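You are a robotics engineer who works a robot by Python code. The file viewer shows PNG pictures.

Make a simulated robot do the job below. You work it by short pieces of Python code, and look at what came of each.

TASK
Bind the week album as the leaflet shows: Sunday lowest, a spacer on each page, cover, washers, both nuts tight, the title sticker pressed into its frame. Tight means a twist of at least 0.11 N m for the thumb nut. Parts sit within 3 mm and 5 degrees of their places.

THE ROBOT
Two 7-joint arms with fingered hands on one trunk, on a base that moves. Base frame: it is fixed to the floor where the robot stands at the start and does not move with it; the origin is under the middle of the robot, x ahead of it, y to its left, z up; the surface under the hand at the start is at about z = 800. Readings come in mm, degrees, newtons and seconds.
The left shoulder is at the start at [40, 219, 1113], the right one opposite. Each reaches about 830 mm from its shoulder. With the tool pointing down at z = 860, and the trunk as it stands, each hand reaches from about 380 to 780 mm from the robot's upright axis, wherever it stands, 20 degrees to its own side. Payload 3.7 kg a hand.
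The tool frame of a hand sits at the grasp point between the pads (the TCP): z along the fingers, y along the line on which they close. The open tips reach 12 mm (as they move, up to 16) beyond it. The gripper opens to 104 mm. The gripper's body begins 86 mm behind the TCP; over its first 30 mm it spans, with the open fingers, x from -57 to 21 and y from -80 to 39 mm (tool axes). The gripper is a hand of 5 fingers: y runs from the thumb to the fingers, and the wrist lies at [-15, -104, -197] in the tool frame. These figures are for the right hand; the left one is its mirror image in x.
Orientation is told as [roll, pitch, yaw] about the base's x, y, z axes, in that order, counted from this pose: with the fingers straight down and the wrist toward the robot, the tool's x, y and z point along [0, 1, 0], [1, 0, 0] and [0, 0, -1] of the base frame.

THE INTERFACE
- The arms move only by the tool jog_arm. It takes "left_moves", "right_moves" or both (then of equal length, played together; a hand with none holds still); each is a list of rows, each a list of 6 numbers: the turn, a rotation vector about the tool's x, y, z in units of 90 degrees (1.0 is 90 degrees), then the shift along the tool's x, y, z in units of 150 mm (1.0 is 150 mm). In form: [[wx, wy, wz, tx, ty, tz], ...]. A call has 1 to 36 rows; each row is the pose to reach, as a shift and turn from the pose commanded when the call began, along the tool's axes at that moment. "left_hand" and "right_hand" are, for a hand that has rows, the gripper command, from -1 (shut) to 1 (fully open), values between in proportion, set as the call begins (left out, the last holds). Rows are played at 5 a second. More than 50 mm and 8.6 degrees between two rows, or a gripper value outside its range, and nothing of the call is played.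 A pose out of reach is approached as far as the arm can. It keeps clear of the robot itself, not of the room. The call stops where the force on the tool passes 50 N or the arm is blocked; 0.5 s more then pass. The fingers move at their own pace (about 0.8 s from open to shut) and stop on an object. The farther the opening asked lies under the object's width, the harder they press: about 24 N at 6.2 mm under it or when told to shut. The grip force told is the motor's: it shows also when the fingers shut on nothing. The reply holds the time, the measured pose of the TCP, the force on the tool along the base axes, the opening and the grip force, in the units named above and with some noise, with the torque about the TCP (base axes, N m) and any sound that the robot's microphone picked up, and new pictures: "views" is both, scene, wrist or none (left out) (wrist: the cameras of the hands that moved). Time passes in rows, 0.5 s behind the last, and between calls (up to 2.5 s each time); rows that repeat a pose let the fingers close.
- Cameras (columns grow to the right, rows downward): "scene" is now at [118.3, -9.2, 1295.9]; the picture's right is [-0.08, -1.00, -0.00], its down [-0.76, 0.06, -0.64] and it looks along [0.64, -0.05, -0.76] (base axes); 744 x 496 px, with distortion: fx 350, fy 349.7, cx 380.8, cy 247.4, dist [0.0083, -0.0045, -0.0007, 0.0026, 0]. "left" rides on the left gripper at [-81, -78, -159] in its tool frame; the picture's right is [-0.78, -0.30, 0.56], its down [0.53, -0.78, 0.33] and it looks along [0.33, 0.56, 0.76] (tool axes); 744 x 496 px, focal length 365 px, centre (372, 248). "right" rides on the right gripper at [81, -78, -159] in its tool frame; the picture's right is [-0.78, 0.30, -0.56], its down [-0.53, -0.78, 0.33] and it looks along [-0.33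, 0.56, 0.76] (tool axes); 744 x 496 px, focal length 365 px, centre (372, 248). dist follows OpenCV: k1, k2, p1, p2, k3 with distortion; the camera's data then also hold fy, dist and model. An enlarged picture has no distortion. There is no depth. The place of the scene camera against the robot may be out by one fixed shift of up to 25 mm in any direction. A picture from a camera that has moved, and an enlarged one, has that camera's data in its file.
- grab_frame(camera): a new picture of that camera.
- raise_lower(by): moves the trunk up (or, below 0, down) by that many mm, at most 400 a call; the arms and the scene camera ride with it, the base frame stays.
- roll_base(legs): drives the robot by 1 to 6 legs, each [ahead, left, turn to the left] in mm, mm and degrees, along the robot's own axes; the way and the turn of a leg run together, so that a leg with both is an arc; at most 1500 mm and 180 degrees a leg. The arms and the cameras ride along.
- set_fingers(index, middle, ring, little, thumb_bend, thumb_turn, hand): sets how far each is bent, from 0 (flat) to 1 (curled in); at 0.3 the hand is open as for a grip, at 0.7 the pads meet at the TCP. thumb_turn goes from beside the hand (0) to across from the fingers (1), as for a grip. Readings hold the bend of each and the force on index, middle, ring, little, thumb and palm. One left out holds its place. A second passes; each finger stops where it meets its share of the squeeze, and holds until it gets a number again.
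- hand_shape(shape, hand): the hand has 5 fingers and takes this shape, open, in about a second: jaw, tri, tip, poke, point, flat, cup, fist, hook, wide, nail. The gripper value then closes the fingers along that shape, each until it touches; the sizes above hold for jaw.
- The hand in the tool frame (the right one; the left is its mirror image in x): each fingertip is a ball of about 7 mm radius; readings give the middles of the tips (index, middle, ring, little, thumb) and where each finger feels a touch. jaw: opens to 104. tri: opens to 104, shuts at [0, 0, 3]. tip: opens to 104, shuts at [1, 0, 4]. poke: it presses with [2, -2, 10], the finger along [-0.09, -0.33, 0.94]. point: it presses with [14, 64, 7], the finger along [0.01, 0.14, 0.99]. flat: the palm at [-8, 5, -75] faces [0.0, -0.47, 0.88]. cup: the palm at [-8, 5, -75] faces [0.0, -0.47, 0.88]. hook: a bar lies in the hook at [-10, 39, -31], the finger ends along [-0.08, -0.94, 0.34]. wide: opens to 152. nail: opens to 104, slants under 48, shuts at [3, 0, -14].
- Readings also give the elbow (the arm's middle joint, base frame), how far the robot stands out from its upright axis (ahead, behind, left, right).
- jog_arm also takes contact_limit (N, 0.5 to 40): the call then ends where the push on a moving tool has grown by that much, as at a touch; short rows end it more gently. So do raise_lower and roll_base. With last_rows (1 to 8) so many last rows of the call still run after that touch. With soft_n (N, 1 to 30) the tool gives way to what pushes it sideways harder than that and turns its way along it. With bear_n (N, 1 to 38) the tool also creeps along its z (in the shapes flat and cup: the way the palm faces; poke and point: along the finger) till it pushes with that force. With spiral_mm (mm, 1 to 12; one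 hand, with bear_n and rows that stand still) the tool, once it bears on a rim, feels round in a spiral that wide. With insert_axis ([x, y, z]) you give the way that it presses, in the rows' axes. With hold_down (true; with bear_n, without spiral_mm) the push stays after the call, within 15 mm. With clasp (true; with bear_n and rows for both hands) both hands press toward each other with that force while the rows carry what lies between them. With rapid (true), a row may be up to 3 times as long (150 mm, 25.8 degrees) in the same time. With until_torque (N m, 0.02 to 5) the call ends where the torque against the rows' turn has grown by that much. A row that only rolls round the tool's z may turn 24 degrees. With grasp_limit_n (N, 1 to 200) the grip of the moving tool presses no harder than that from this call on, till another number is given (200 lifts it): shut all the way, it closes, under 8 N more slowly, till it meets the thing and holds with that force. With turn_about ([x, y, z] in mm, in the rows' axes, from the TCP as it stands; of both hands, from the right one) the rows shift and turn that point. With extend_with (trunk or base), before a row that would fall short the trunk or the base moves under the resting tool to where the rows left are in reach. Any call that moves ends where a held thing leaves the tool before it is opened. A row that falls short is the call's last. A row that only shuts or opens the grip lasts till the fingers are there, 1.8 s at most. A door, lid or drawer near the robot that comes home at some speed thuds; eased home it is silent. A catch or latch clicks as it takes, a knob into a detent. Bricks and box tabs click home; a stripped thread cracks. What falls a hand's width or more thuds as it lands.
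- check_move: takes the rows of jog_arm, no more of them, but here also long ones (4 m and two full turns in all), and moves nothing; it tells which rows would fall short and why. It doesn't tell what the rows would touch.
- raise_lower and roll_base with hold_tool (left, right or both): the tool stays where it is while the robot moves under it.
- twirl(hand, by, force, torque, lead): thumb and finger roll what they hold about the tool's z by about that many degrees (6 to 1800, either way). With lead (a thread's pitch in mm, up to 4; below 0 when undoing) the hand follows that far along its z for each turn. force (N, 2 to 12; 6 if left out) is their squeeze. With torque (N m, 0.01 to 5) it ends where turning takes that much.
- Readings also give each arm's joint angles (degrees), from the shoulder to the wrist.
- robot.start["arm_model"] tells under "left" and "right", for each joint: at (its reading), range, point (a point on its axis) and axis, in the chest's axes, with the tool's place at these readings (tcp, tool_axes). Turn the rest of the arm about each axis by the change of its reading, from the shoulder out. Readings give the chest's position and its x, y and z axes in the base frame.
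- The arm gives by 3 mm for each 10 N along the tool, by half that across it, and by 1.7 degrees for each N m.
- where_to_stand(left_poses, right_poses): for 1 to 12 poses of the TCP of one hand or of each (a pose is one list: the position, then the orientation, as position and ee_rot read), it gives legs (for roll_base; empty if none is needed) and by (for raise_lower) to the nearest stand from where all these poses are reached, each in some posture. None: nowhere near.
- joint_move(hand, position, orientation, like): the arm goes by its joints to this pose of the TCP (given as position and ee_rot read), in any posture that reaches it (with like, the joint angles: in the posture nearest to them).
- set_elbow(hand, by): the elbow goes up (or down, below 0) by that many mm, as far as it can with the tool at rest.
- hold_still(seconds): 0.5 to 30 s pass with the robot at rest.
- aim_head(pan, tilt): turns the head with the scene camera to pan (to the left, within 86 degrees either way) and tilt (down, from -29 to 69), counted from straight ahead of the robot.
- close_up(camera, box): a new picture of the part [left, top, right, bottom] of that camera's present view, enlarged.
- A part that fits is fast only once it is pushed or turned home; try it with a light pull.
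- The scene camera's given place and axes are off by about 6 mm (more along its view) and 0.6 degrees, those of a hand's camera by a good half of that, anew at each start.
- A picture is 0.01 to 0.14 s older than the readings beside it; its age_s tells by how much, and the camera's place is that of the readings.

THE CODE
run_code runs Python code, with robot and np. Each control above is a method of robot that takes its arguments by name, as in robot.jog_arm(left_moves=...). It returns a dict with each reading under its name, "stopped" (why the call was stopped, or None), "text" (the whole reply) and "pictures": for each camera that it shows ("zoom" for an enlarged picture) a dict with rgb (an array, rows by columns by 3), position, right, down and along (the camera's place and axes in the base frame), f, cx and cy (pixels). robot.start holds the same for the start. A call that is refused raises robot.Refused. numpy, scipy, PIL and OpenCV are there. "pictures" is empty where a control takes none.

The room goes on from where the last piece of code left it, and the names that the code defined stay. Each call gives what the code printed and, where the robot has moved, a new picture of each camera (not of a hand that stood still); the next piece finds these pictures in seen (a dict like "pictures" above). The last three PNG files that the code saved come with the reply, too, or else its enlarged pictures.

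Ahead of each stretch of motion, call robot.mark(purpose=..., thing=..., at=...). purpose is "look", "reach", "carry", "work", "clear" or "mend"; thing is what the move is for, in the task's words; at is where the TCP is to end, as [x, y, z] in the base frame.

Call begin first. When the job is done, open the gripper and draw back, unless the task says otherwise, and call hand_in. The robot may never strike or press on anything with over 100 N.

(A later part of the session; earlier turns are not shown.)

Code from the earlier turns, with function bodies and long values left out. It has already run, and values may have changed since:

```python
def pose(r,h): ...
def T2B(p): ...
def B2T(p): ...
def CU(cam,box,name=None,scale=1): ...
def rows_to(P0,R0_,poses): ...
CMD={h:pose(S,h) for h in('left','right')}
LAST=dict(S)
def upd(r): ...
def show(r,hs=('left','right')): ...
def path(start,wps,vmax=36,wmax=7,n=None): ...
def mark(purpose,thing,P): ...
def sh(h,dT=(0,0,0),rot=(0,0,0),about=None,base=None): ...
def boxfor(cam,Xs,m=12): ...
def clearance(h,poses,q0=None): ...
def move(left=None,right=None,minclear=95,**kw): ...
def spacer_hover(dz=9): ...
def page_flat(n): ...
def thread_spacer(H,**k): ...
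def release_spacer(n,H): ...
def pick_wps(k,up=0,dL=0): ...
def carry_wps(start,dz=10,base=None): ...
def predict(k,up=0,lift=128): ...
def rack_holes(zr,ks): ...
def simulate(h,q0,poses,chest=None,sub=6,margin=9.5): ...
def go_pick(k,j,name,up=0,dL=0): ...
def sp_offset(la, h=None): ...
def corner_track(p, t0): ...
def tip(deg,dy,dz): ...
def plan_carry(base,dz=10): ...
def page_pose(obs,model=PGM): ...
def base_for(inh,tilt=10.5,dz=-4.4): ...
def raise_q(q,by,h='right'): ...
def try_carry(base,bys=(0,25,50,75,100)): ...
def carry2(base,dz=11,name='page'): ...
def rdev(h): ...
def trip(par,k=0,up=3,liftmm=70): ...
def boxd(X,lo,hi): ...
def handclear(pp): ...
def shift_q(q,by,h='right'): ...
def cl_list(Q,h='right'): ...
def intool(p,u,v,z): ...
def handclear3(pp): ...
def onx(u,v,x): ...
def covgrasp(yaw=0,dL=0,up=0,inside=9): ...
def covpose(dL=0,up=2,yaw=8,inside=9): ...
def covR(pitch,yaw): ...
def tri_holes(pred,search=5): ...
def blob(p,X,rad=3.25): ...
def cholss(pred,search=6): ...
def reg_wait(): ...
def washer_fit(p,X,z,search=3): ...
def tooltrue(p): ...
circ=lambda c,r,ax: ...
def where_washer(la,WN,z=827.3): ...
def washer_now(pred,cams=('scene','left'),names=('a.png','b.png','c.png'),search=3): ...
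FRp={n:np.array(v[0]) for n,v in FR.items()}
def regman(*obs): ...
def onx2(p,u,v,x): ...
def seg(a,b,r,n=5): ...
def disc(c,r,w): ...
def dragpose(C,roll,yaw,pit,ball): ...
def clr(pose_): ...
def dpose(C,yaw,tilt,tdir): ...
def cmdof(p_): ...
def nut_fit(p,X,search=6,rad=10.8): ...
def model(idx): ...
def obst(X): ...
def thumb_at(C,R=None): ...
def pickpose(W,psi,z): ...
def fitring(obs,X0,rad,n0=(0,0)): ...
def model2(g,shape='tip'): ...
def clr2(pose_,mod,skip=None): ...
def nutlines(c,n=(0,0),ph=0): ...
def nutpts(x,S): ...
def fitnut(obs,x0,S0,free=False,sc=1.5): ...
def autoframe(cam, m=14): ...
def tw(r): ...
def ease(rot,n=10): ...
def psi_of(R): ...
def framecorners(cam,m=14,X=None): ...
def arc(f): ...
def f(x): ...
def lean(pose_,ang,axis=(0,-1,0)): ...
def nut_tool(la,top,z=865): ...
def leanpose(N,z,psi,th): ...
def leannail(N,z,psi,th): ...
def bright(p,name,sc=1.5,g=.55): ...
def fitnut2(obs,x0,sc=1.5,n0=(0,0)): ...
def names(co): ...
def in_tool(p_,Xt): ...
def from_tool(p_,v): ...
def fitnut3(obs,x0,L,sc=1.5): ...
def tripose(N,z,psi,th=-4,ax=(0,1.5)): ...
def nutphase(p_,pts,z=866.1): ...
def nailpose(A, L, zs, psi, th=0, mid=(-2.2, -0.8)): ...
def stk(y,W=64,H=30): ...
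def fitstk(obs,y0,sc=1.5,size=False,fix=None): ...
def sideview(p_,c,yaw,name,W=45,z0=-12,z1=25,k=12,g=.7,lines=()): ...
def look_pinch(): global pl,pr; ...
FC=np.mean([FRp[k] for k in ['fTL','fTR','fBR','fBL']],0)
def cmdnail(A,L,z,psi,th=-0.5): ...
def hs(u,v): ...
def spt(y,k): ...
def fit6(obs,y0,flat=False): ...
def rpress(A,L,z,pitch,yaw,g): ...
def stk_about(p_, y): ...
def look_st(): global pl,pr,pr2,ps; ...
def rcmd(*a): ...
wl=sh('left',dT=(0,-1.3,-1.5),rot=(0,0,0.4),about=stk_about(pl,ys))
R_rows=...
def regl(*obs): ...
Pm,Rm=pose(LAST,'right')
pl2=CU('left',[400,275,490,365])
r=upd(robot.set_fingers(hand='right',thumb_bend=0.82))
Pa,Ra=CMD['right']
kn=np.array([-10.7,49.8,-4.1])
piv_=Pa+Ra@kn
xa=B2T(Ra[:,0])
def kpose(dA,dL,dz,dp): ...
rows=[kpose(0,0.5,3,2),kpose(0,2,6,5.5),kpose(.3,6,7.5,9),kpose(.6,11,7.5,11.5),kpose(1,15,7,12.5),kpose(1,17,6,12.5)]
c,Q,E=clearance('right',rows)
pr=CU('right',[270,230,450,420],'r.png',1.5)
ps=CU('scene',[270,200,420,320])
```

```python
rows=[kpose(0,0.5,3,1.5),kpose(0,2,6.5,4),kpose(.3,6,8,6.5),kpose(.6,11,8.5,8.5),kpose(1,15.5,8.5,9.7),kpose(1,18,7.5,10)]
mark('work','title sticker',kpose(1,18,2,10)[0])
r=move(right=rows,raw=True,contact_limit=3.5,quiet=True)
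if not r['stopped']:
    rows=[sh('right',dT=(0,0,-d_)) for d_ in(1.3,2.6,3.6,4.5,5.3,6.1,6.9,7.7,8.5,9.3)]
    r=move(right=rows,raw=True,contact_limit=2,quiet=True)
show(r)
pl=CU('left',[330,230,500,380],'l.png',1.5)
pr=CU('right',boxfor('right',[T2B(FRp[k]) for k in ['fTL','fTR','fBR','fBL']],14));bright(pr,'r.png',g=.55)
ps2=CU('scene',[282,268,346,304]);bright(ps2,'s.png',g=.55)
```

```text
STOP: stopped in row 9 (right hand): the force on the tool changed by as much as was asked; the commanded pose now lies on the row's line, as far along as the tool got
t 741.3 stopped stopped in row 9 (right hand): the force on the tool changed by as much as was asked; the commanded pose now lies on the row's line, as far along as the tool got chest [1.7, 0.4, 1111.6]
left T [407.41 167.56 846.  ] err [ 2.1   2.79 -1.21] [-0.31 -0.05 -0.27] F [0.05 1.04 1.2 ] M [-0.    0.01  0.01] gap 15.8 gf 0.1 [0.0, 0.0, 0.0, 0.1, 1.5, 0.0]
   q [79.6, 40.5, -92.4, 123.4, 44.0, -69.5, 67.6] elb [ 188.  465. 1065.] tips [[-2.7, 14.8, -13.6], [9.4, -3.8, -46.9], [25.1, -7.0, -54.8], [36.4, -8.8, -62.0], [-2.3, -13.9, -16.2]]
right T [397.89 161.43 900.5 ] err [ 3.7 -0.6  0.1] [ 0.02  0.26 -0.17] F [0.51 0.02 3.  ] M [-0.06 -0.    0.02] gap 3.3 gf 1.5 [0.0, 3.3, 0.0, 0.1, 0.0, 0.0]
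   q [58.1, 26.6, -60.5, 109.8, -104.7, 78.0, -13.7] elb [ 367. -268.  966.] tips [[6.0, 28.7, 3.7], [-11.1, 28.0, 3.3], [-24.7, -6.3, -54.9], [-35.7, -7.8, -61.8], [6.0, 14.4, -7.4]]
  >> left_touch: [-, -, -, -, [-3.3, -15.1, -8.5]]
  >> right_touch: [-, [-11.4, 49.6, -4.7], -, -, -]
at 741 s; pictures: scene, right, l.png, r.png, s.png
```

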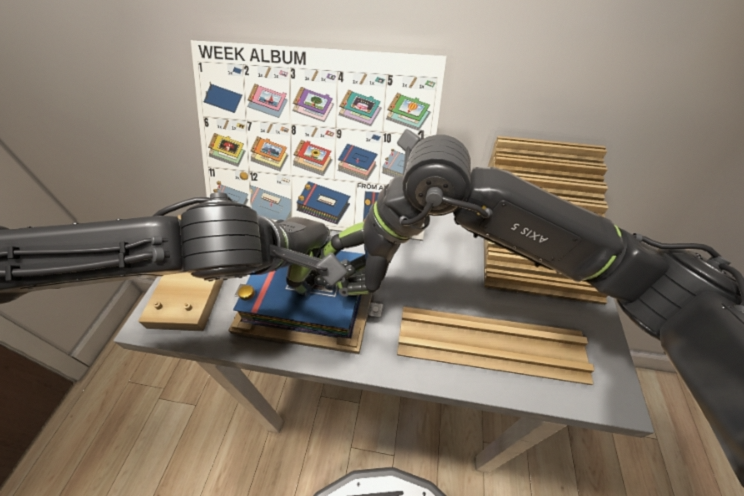

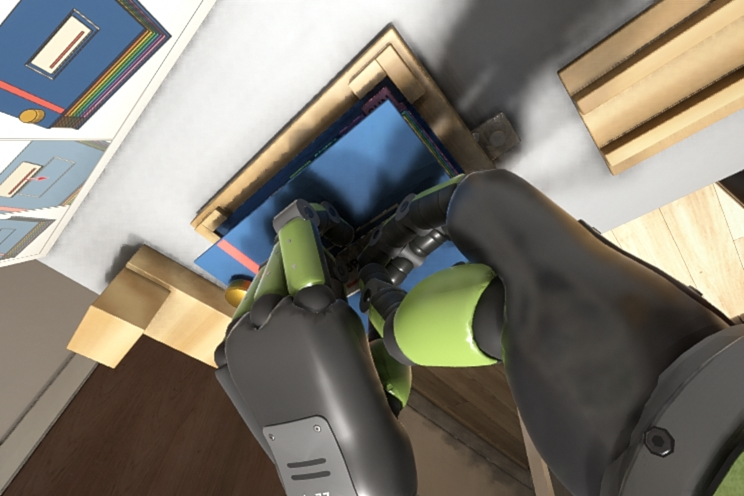

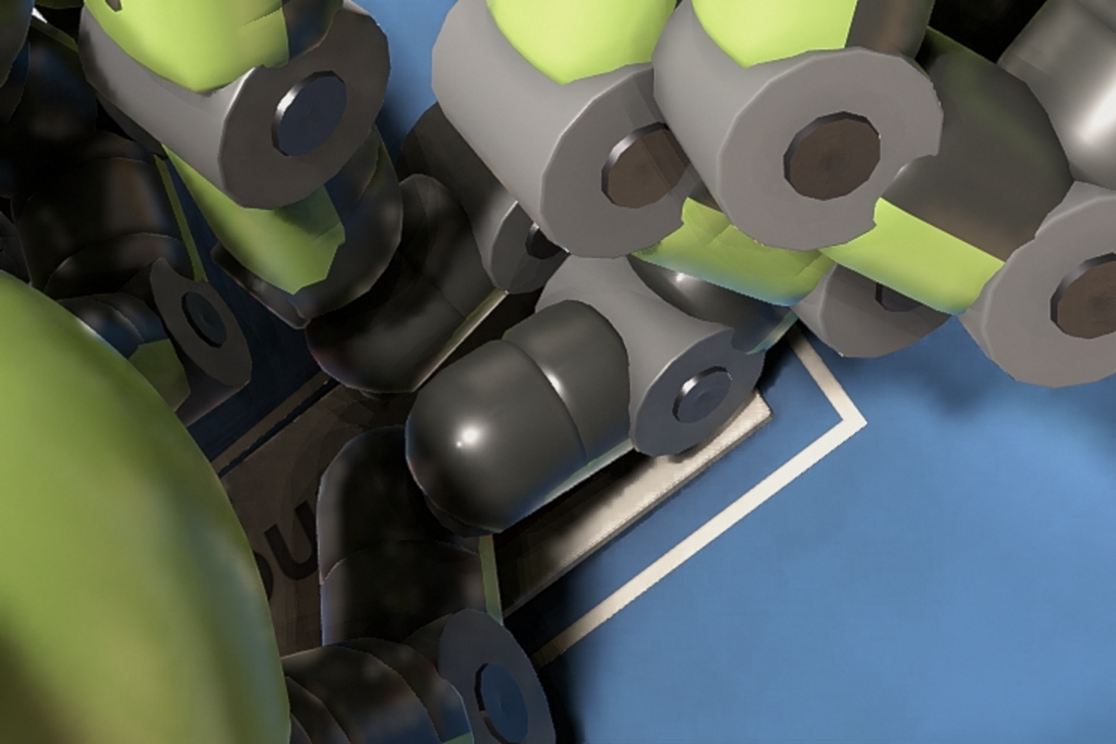

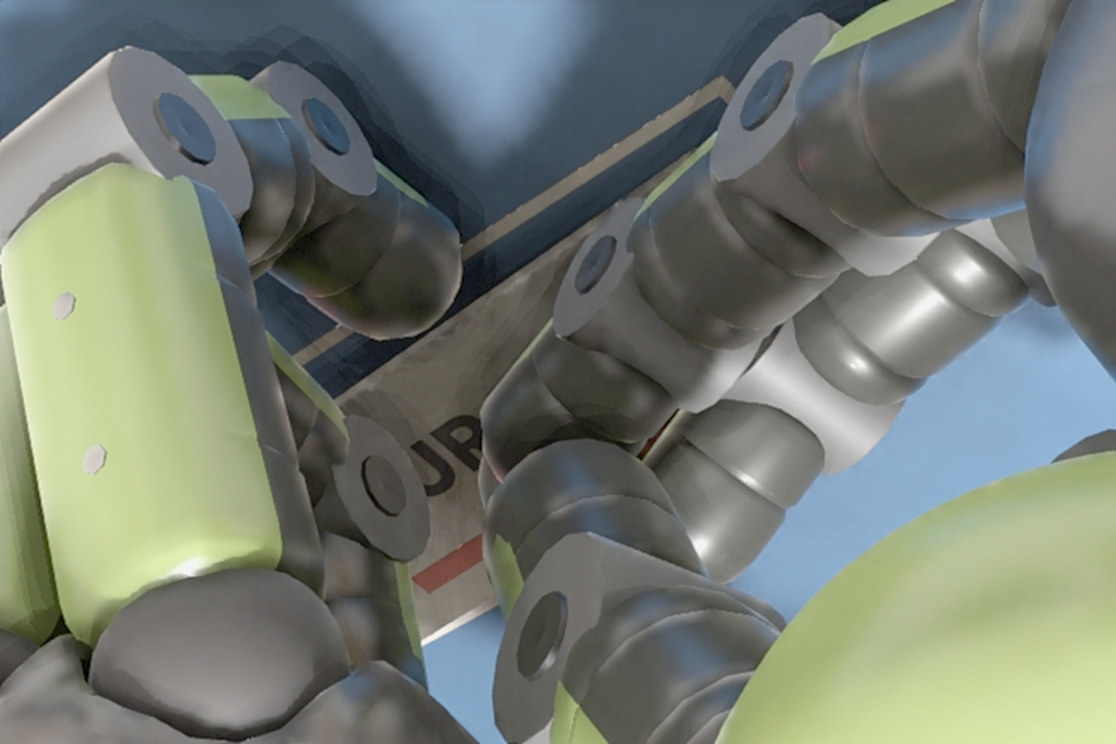

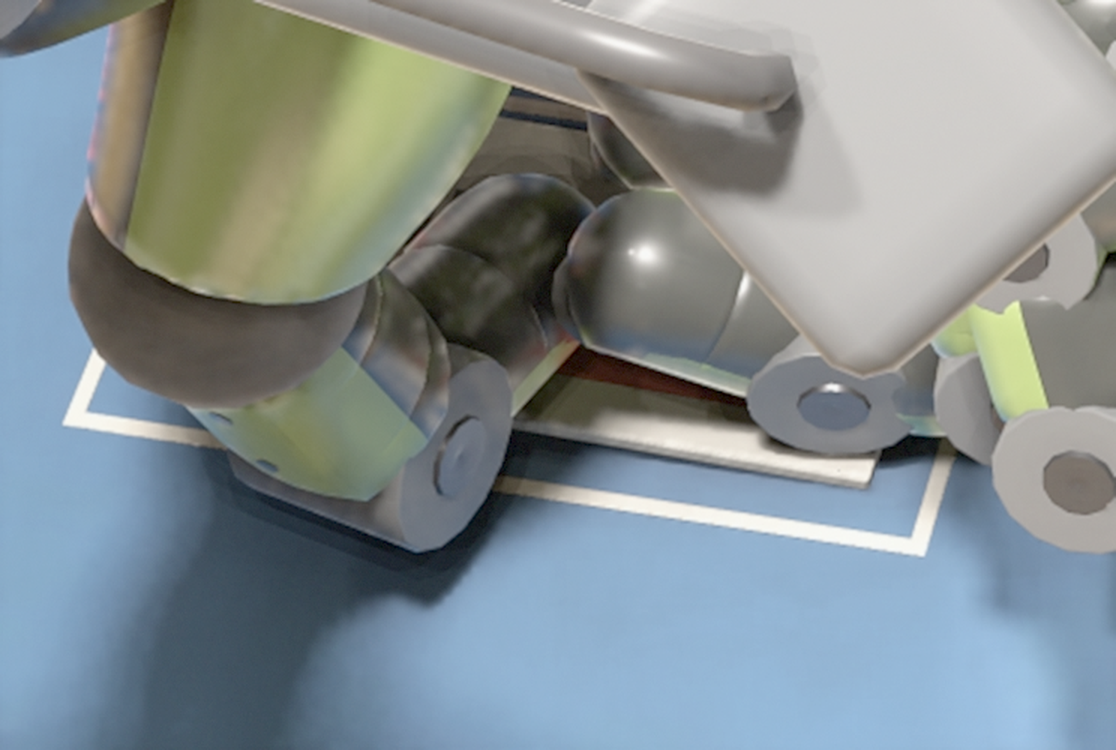

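```python
CMD['left']=wl
rows=[sh('left',dT=(-0.08*d_,d_,0.02*d_)) for d_ in(1.5,4,7,10)]
mark('clear','title sticker',rows[-1][0])
r=move(left=rows,raw=True,contact_limit=2.2,quiet=True);show(r)
pl=CU('left',[340,220,520,380],'l.png',1.5)
pr=CU('right',boxfor('right',[T2B(FRp[k]) for k in ['fTL','fTR','fBR','fBL']],14));bright(pr,'r.png',g=.55)
ps2=CU('scene',[282,268,346,304]);bright(ps2,'s.png',g=.55)
```

```text
STOP: stopped in row 4 (left hand): the force on the tool changed by as much as was asked; the commanded pose now lies on the row's line, as far along as the tool got
t 742.6 stopped stopped in row 4 (left hand): the force on the tool changed by as much as was asked; the commanded pose now lies on the row's line, as far along as the tool got chest [1.8, 0.3, 1111.5]
left T [407.4  170.95 847.  ] err [ 3.5  1.3 -0.9] [-0.25 -0.22 -0.42] F [-0.39  0.32 -0.7 ] M [-0.   -0.02 -0.01] gap 15.6 gf 0.1 [0.0, 0.0, 0.0, 0.0, 3.8, 0.1]
   q [79.5, 41.3, -92.2, 123.7, 44.1, -69.3, 67.2] elb [ 182.  469. 1066.] tips [[-2.7, 14.8, -13.6], [9.4, -3.8, -46.9], [25.1, -7.0, -54.8], [36.4, -8.8, -62.0], [-2.2, -16.5, -15.5]]
right T [397.99 161.45 900.1 ] err [ 3.8  -0.58 -0.3 ] [ 0.02  0.26 -0.17] F [0.39 0.51 3.1 ] M [-0.05  0.02  0.  ] gap 3.3 gf 1.7 [0.0, 2.4, 0.1, 0.0, 0.1, 0.0]
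   q [58.1, 26.7, -60.5, 109.8, -104.8, 77.9, -13.7] elb [ 366. -267.  967.] tips [[6.0, 28.7, 3.7], [-11.1, 28.4, 3.6], [-24.7, -6.3, -54.9], [-35.7, -7.8, -61.8], [6.0, 14.4, -7.4]]
  >> left_touch: [-, -, -, -, [-3.5, -18.6, -7.9]]
  >> right_touch: [-, [-10.8, 50.1, -4.7], -, -, -]
at 743 s; pictures: scene, left, l.png, r.png, s.png
```

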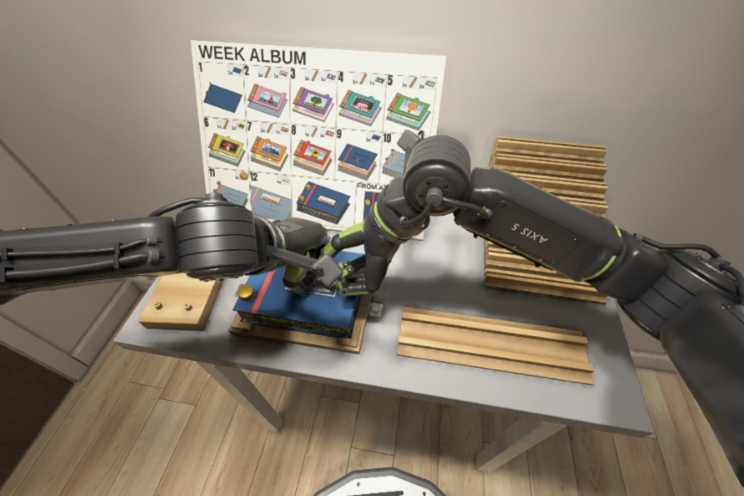

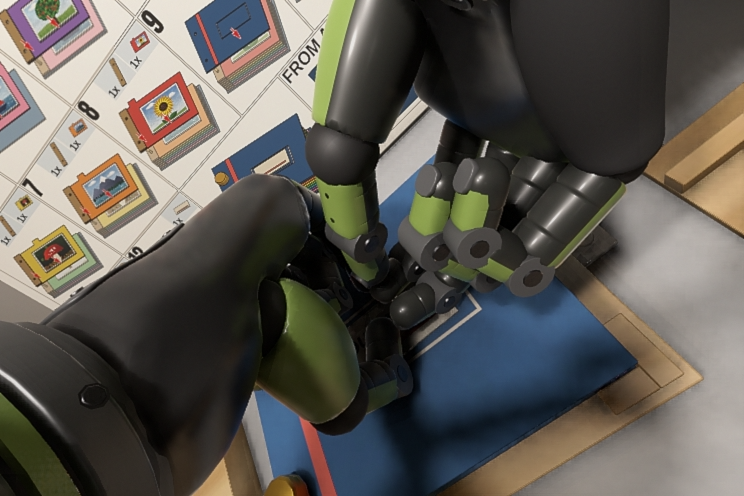

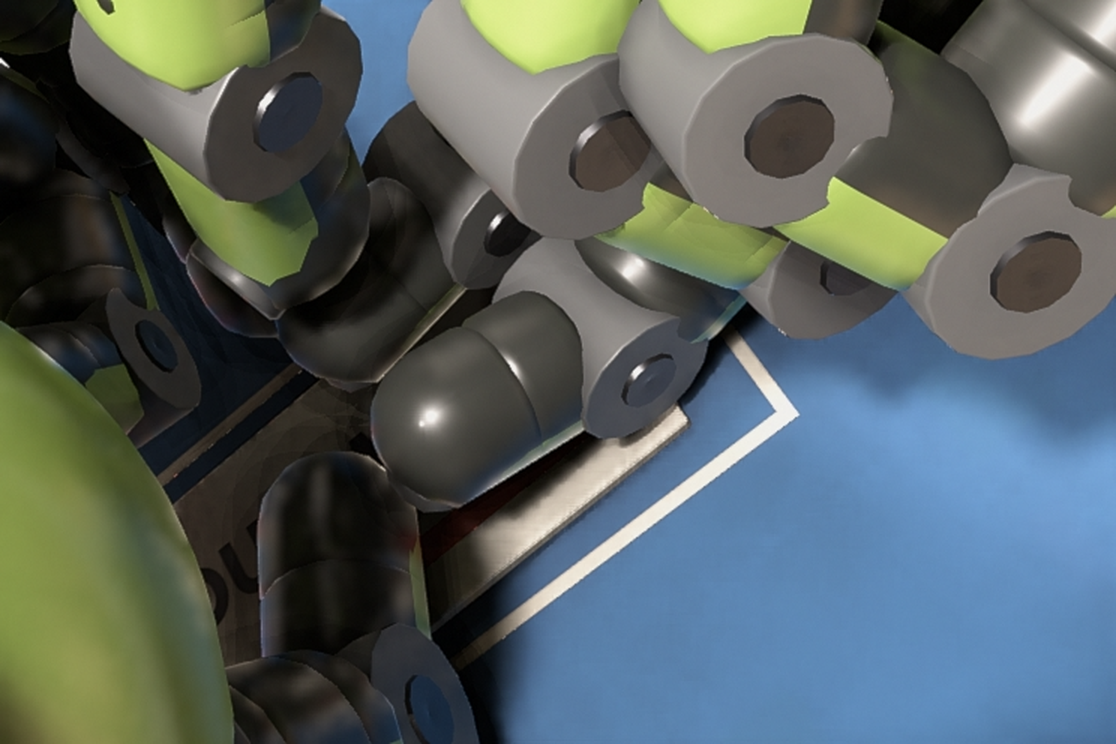

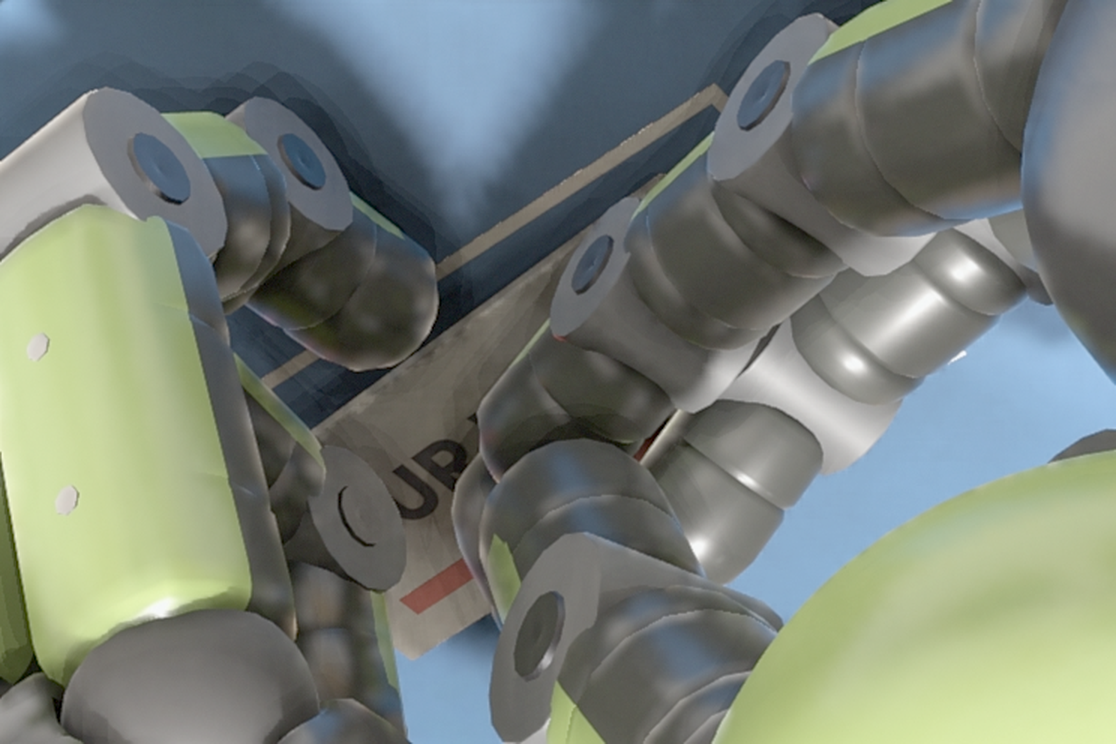

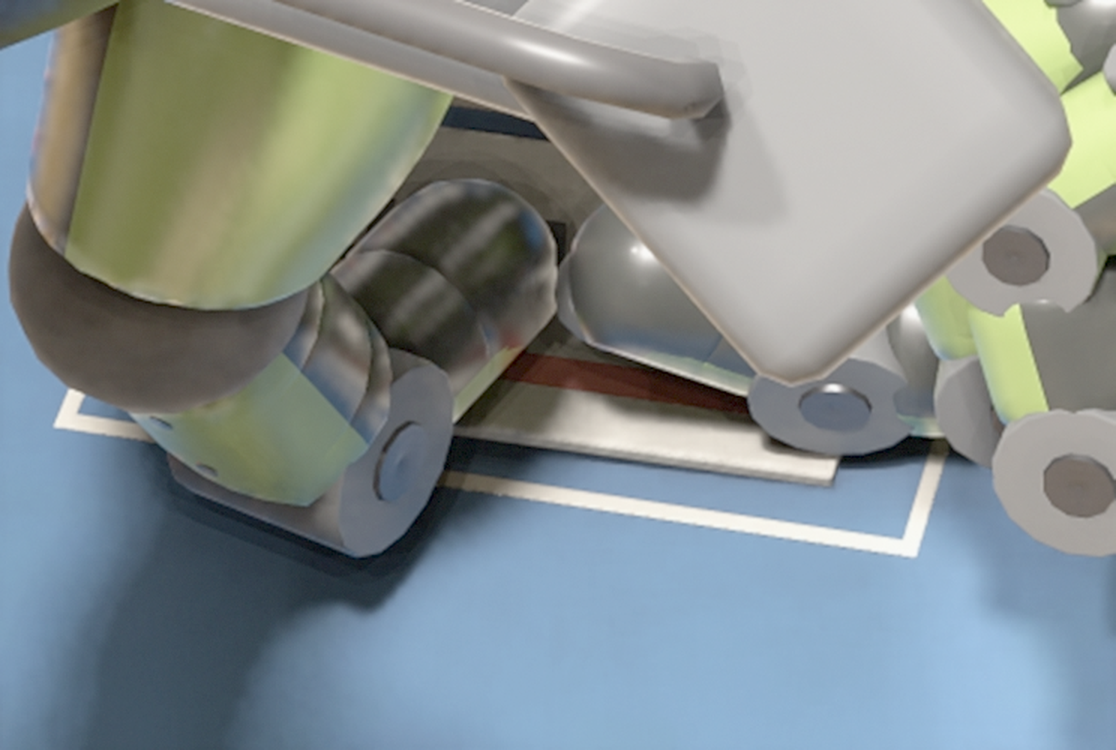

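```python
CMD['left']=(wl[0]+T2B([-0.4,4.8,0.3]),wl[1])
rows=[sh('left',dT=(0.06*d_,-d_,0)) for d_ in(1.5,3.2,4.6,5.6)]
mark('mend','title sticker',rows[-1][0])
r=move(left=rows,raw=True,contact_limit=5,quiet=True);show(r)
pl=CU('left',[340,220,520,380],'l.png',1.5)
pr=CU('right',boxfor('right',[T2B(FRp[k]) for k in ['fTL','fTR','fBR','fBL']],14));bright(pr,'r.png',g=.55)
ps2=CU('scene',[282,268,346,304]);bright(ps2,'s.png',g=.55)
```

```text
t 744.7 stopped None chest [2.0, 0.3, 1111.5]
left T [410.11 164.51 847.2 ] err [ 4.87  0.54 -0.31] [-0.3   0.05 -0.27] F [ 0.24 -0.15 -0.4 ] M [-0.01 -0.01  0.03] gap 15.7 gf 0.0 [0.0, 0.0, 0.0, 0.1, 1.4, 0.0]
   q [79.4, 40.0, -92.1, 123.4, 43.9, -69.9, 67.7] elb [ 185.  464. 1062.] tips [[-2.7, 14.8, -13.6], [9.4, -3.8, -46.9], [25.1, -7.0, -54.8], [36.4, -8.8, -62.0], [-3.0, -15.9, -15.3]]
right T [397.76 161.09 899.7 ] err [ 3.58 -0.94 -0.7 ] [-0.08  0.28 -0.28] F [-0.56  0.17  0.3 ] M [-0.01  0.03 -0.01] gap 3.3 gf 0.0 [0.1, 0.0, 0.0, 0.0, 0.1, 0.0]
   q [58.1, 26.6, -60.6, 109.8, -104.8, 77.9, -13.7] elb [ 368. -265.  966.] tips [[6.0, 28.7, 3.7], [-10.8, 25.8, 2.4], [-24.7, -6.3, -54.9], [-35.7, -7.8, -61.8], [6.0, 14.4, -7.4]]
  >> left_touch: [-, -, -, -, [-5.0, -17.8, -8.0]]
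at 745 s; pictures: scene, left, l.png, r.png, s.png
```

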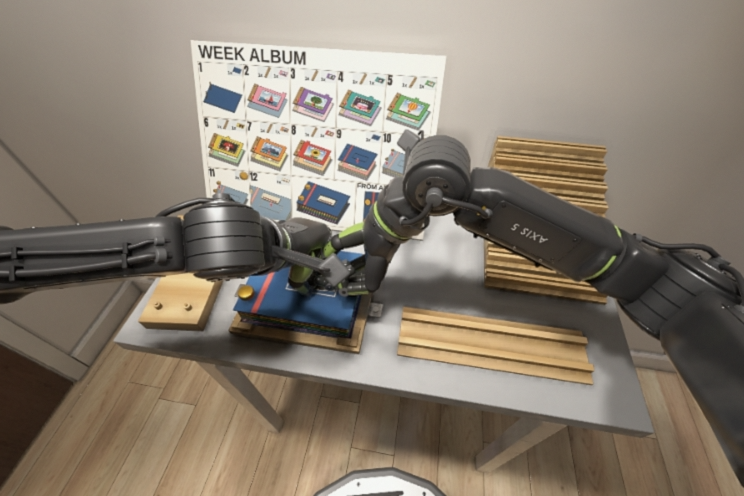

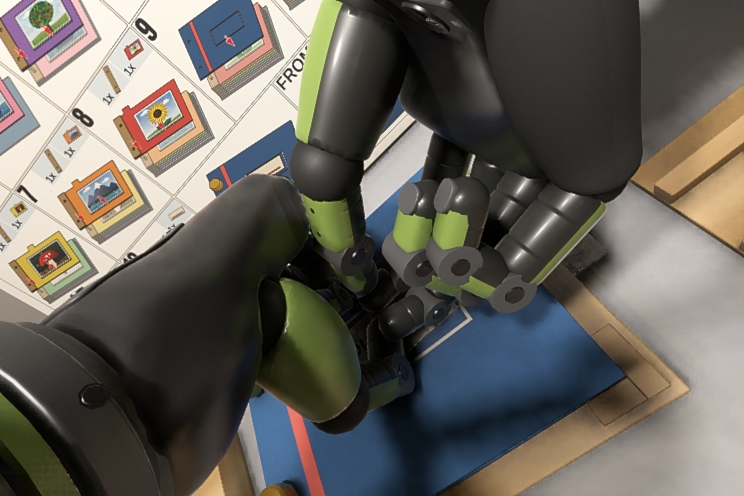

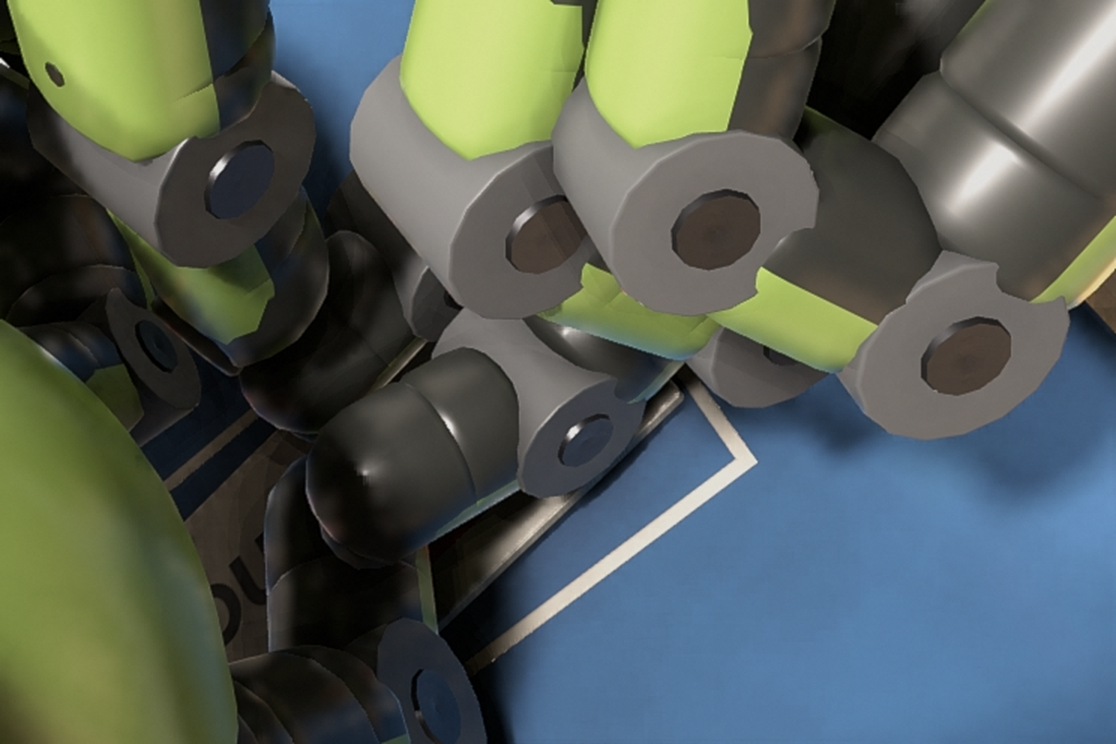

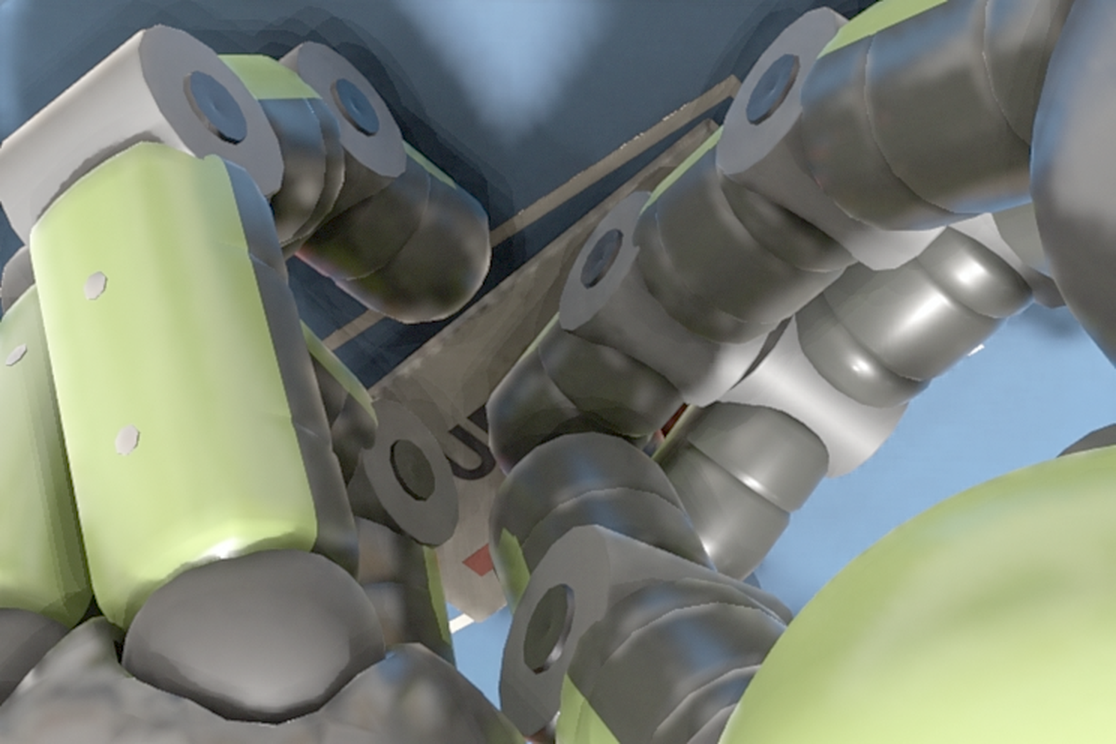

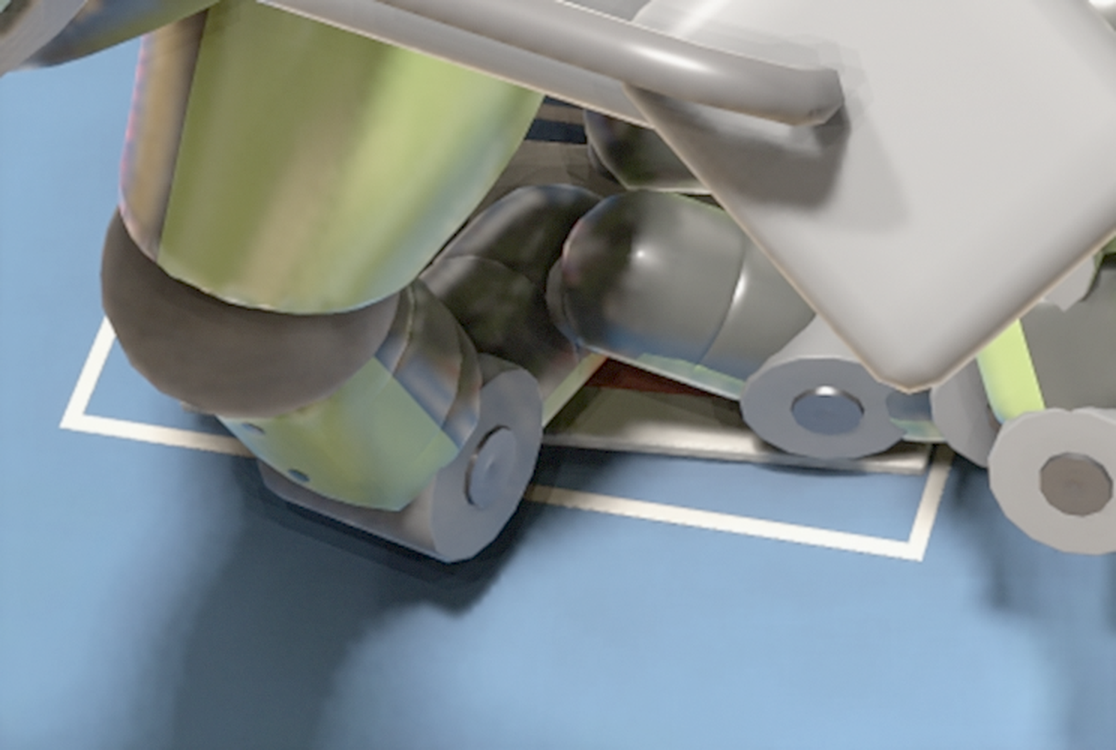

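```python
pl2=CU('left',[405,270,495,360]);bright(pl2,'l2.png',g=.55)
pl3=CU('left',[335,280,425,370]);bright(pl3,'l3.png',g=.33)
pr2=CU('right',[325,200,405,310]);bright(pr2,'r2.png',g=.45)
```

```text
at 745 s; pictures: l2.png, l3.png, r2.png
```

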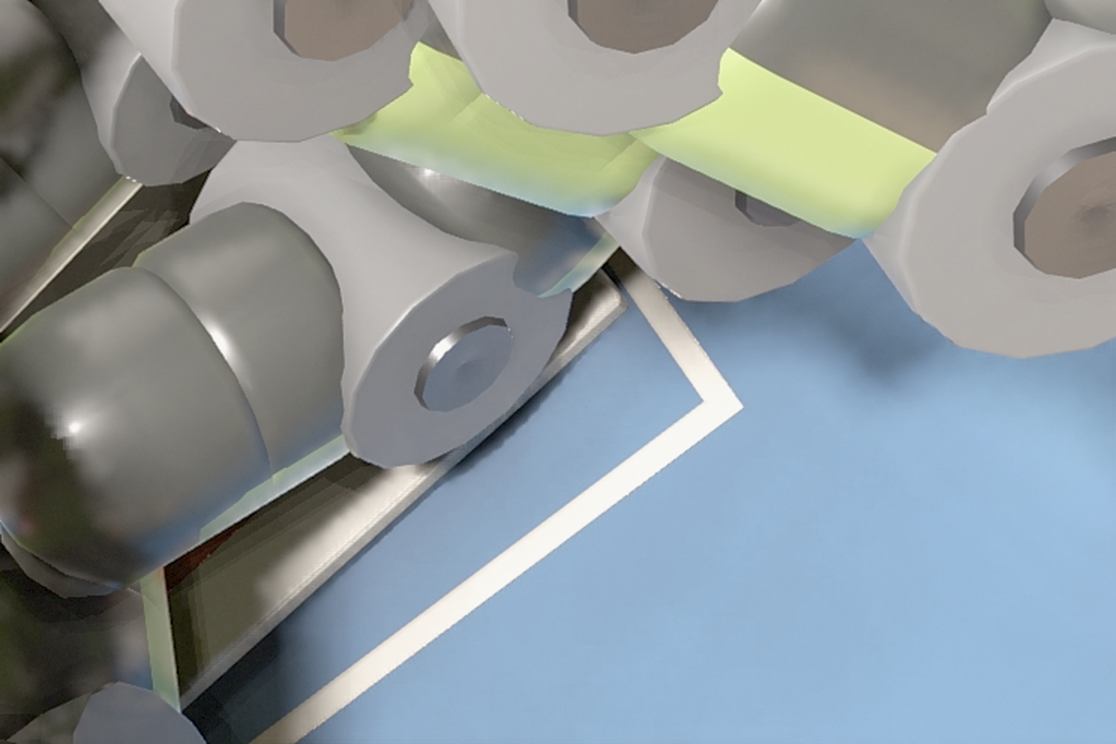

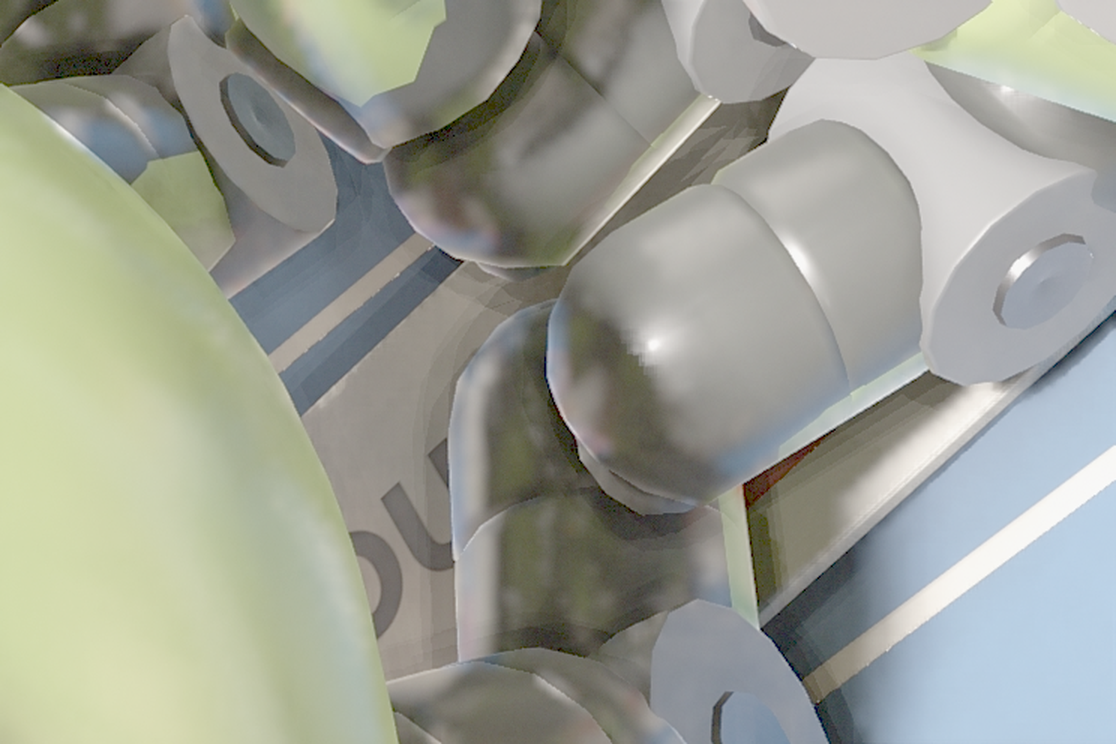

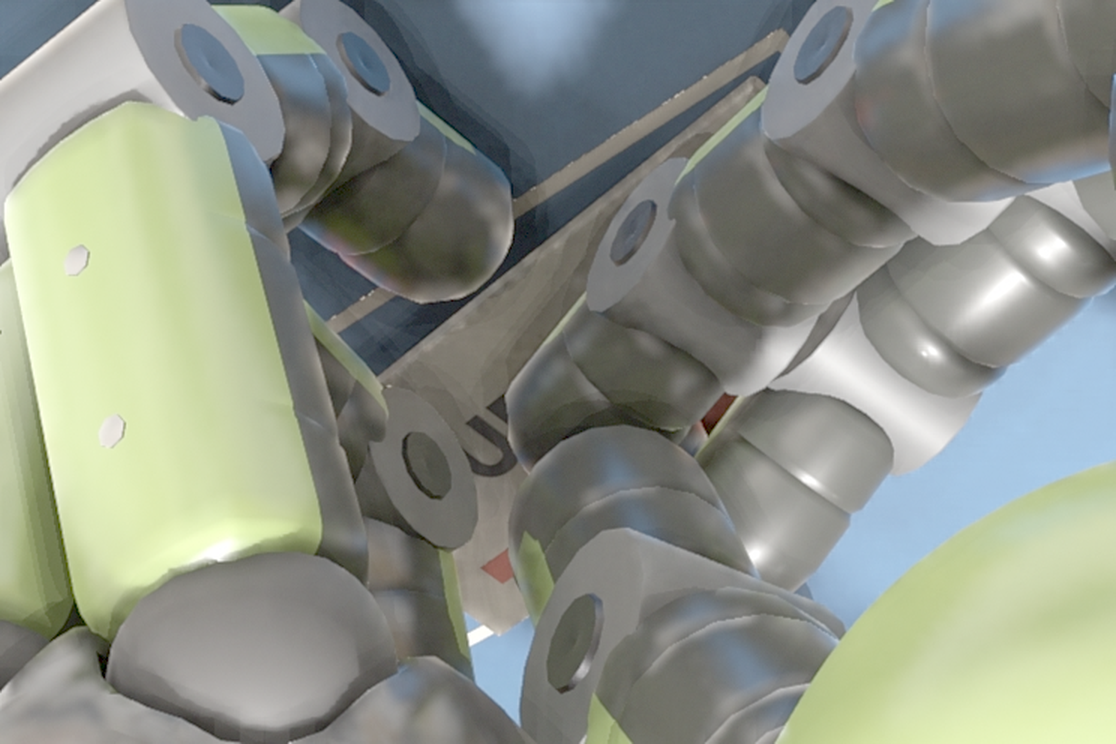

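```python
regl((pl2,'fBR',744,407),(pl2,'fBR-fBL',298,740),(pl2,'fBR-fTR',660,285),(pl3,'fTL-fTR',420,234),(pl3,'fTL-fTR',270,355))
regl((pr2,'fTR',781,28),(pr2,'fTL-fTR',515,200),(pr2,'fTL-fTR',328,322),(pr2,'fBR-fBL',470,647))
regl((ps2,'fBR',922,561),(ps2,'fBL',60,429))
obs=[(pl2,'NR',619,300),(pl2,'NR-NL',185,695),(pl3,'FR-FL',303,415),(pl3,'FR-FL',464,262),
(pr2,'rTL',481,568),(pr2,'rBL',502,583),(pr2,'NL',498,636),(pr2,'FR',755,84),
(ps2,'NR',920,464),(ps2,'NR-NL',550,436),(ps2,'FR-FL',530,140)]
ys=fit6(obs,[395,163,857,4,2,0]);print(in_tool(pl,ys[:3]),B2T(from_tool(pl,[0,0,0])))
print([spt(ys,k).round(1) for k in('FR','NR','NL','FL')])
print(B2T(from_tool(pr,[-10.8,49.8,-4.6])))
```

```text
left [-0.52  0.6  -1.1  -0.11 -0.11 -0.17] [ 0.4 -0.2  0.   0.5  1.1 -0.9]
right [-1.23  0.77 -0.44 -0.19 -0.15 -0.04] [-0.1 -0.  -0.2  0.3  0.2]
scene [-0.09 -0.08 -0.13  0.01 -0.01  0.  ] [ 0.4 -0.  -0.5 -0. ]
sticker A,L,z,yaw,rollA,pitchL [394.48 164.88 856.39   4.35   1.69   0.26] rms 0.16 off [-0.12 -3.06  2.79]
[ -2.82 -12.42 -10.09] [407.26 165.56 846.37]
[array([411.9, 134.1, 855.4]), array([381.9, 131.8, 855.5]), array([377.1, 195.6, 857.4]), array([407. , 197.9, 857.3])]
[389.33 139.65 854.67]
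at 745 s; pictures: none, as the robot has not moved
```

```python
wl=sh('left',dT=(FC[0]-ys[0],FC[1]-ys[1]-0.6,0.0),rot=(0,0,-0.9-ys[3]),about=stk_about(pl,ys))
wr=sh('right',dT=(0,1.0,3.0))
Lr=[CMD['left']]+path(CMD['left'],[wl],vmax=2,wmax=2);Rr=[wr]*len(Lr)
mark('mend','title sticker',wl[0])
r=move(left=Lr,right=Rr,raw=True,quiet=True);show(r)
def look4():
    global pl2,pl3,pr2,ps2
    pl2=CU('left',[385,270,495,380]);bright(pl2,'l2.png',g=.45)
    pr2=CU('right',[325,200,405,310]);bright(pr2,'r2.png',g=.45)
    ps2=CU('scene',[282,268,346,304]);bright(ps2,'s.png',g=.55)
look4()
```

```text
t 747.2 stopped None chest [2.0, 0.3, 1111.5]
left T [408.31 164.69 847.  ] err [ 2.94 -0.56 -0.51] [-0.36  0.2  -0.31] F [-0.46 -0.63 -0.1 ] M [0.   0.03 0.01] gap 15.7 gf 0.0 [0.0, 0.0, 0.0, 0.0, 0.2, 0.0]
   q [79.7, 41.6, -92.3, 122.7, 46.3, -65.4, 61.4] elb [ 181.  471. 1067.] tips [[-2.7, 14.8, -13.6], [9.4, -3.8, -46.9], [25.1, -7.0, -54.8], [36.4, -8.8, -62.0], [-2.7, -15.1, -15.9]]
right T [397.33 161.19 902.6 ] err [ 3.14 -1.84 -0.8 ] [ 0.02  0.26 -0.27] F [-0.39  0.32  0.  ] M [ 0.05 -0.01 -0.02] gap 3.3 gf 0.0 [0.1, 0.1, 0.1, 0.0, 0.0, 0.0]
   q [58.4, 26.5, -60.4, 109.8, -104.6, 78.1, -13.5] elb [ 367. -262.  969.] tips [[6.0, 28.7, 3.7], [-10.4, 28.4, 4.3], [-24.7, -6.3, -54.9], [-35.7, -7.8, -61.8], [6.0, 14.4, -7.4]]
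at 747 s; pictures: scene, left, l2.png, r2.png, s.png
```

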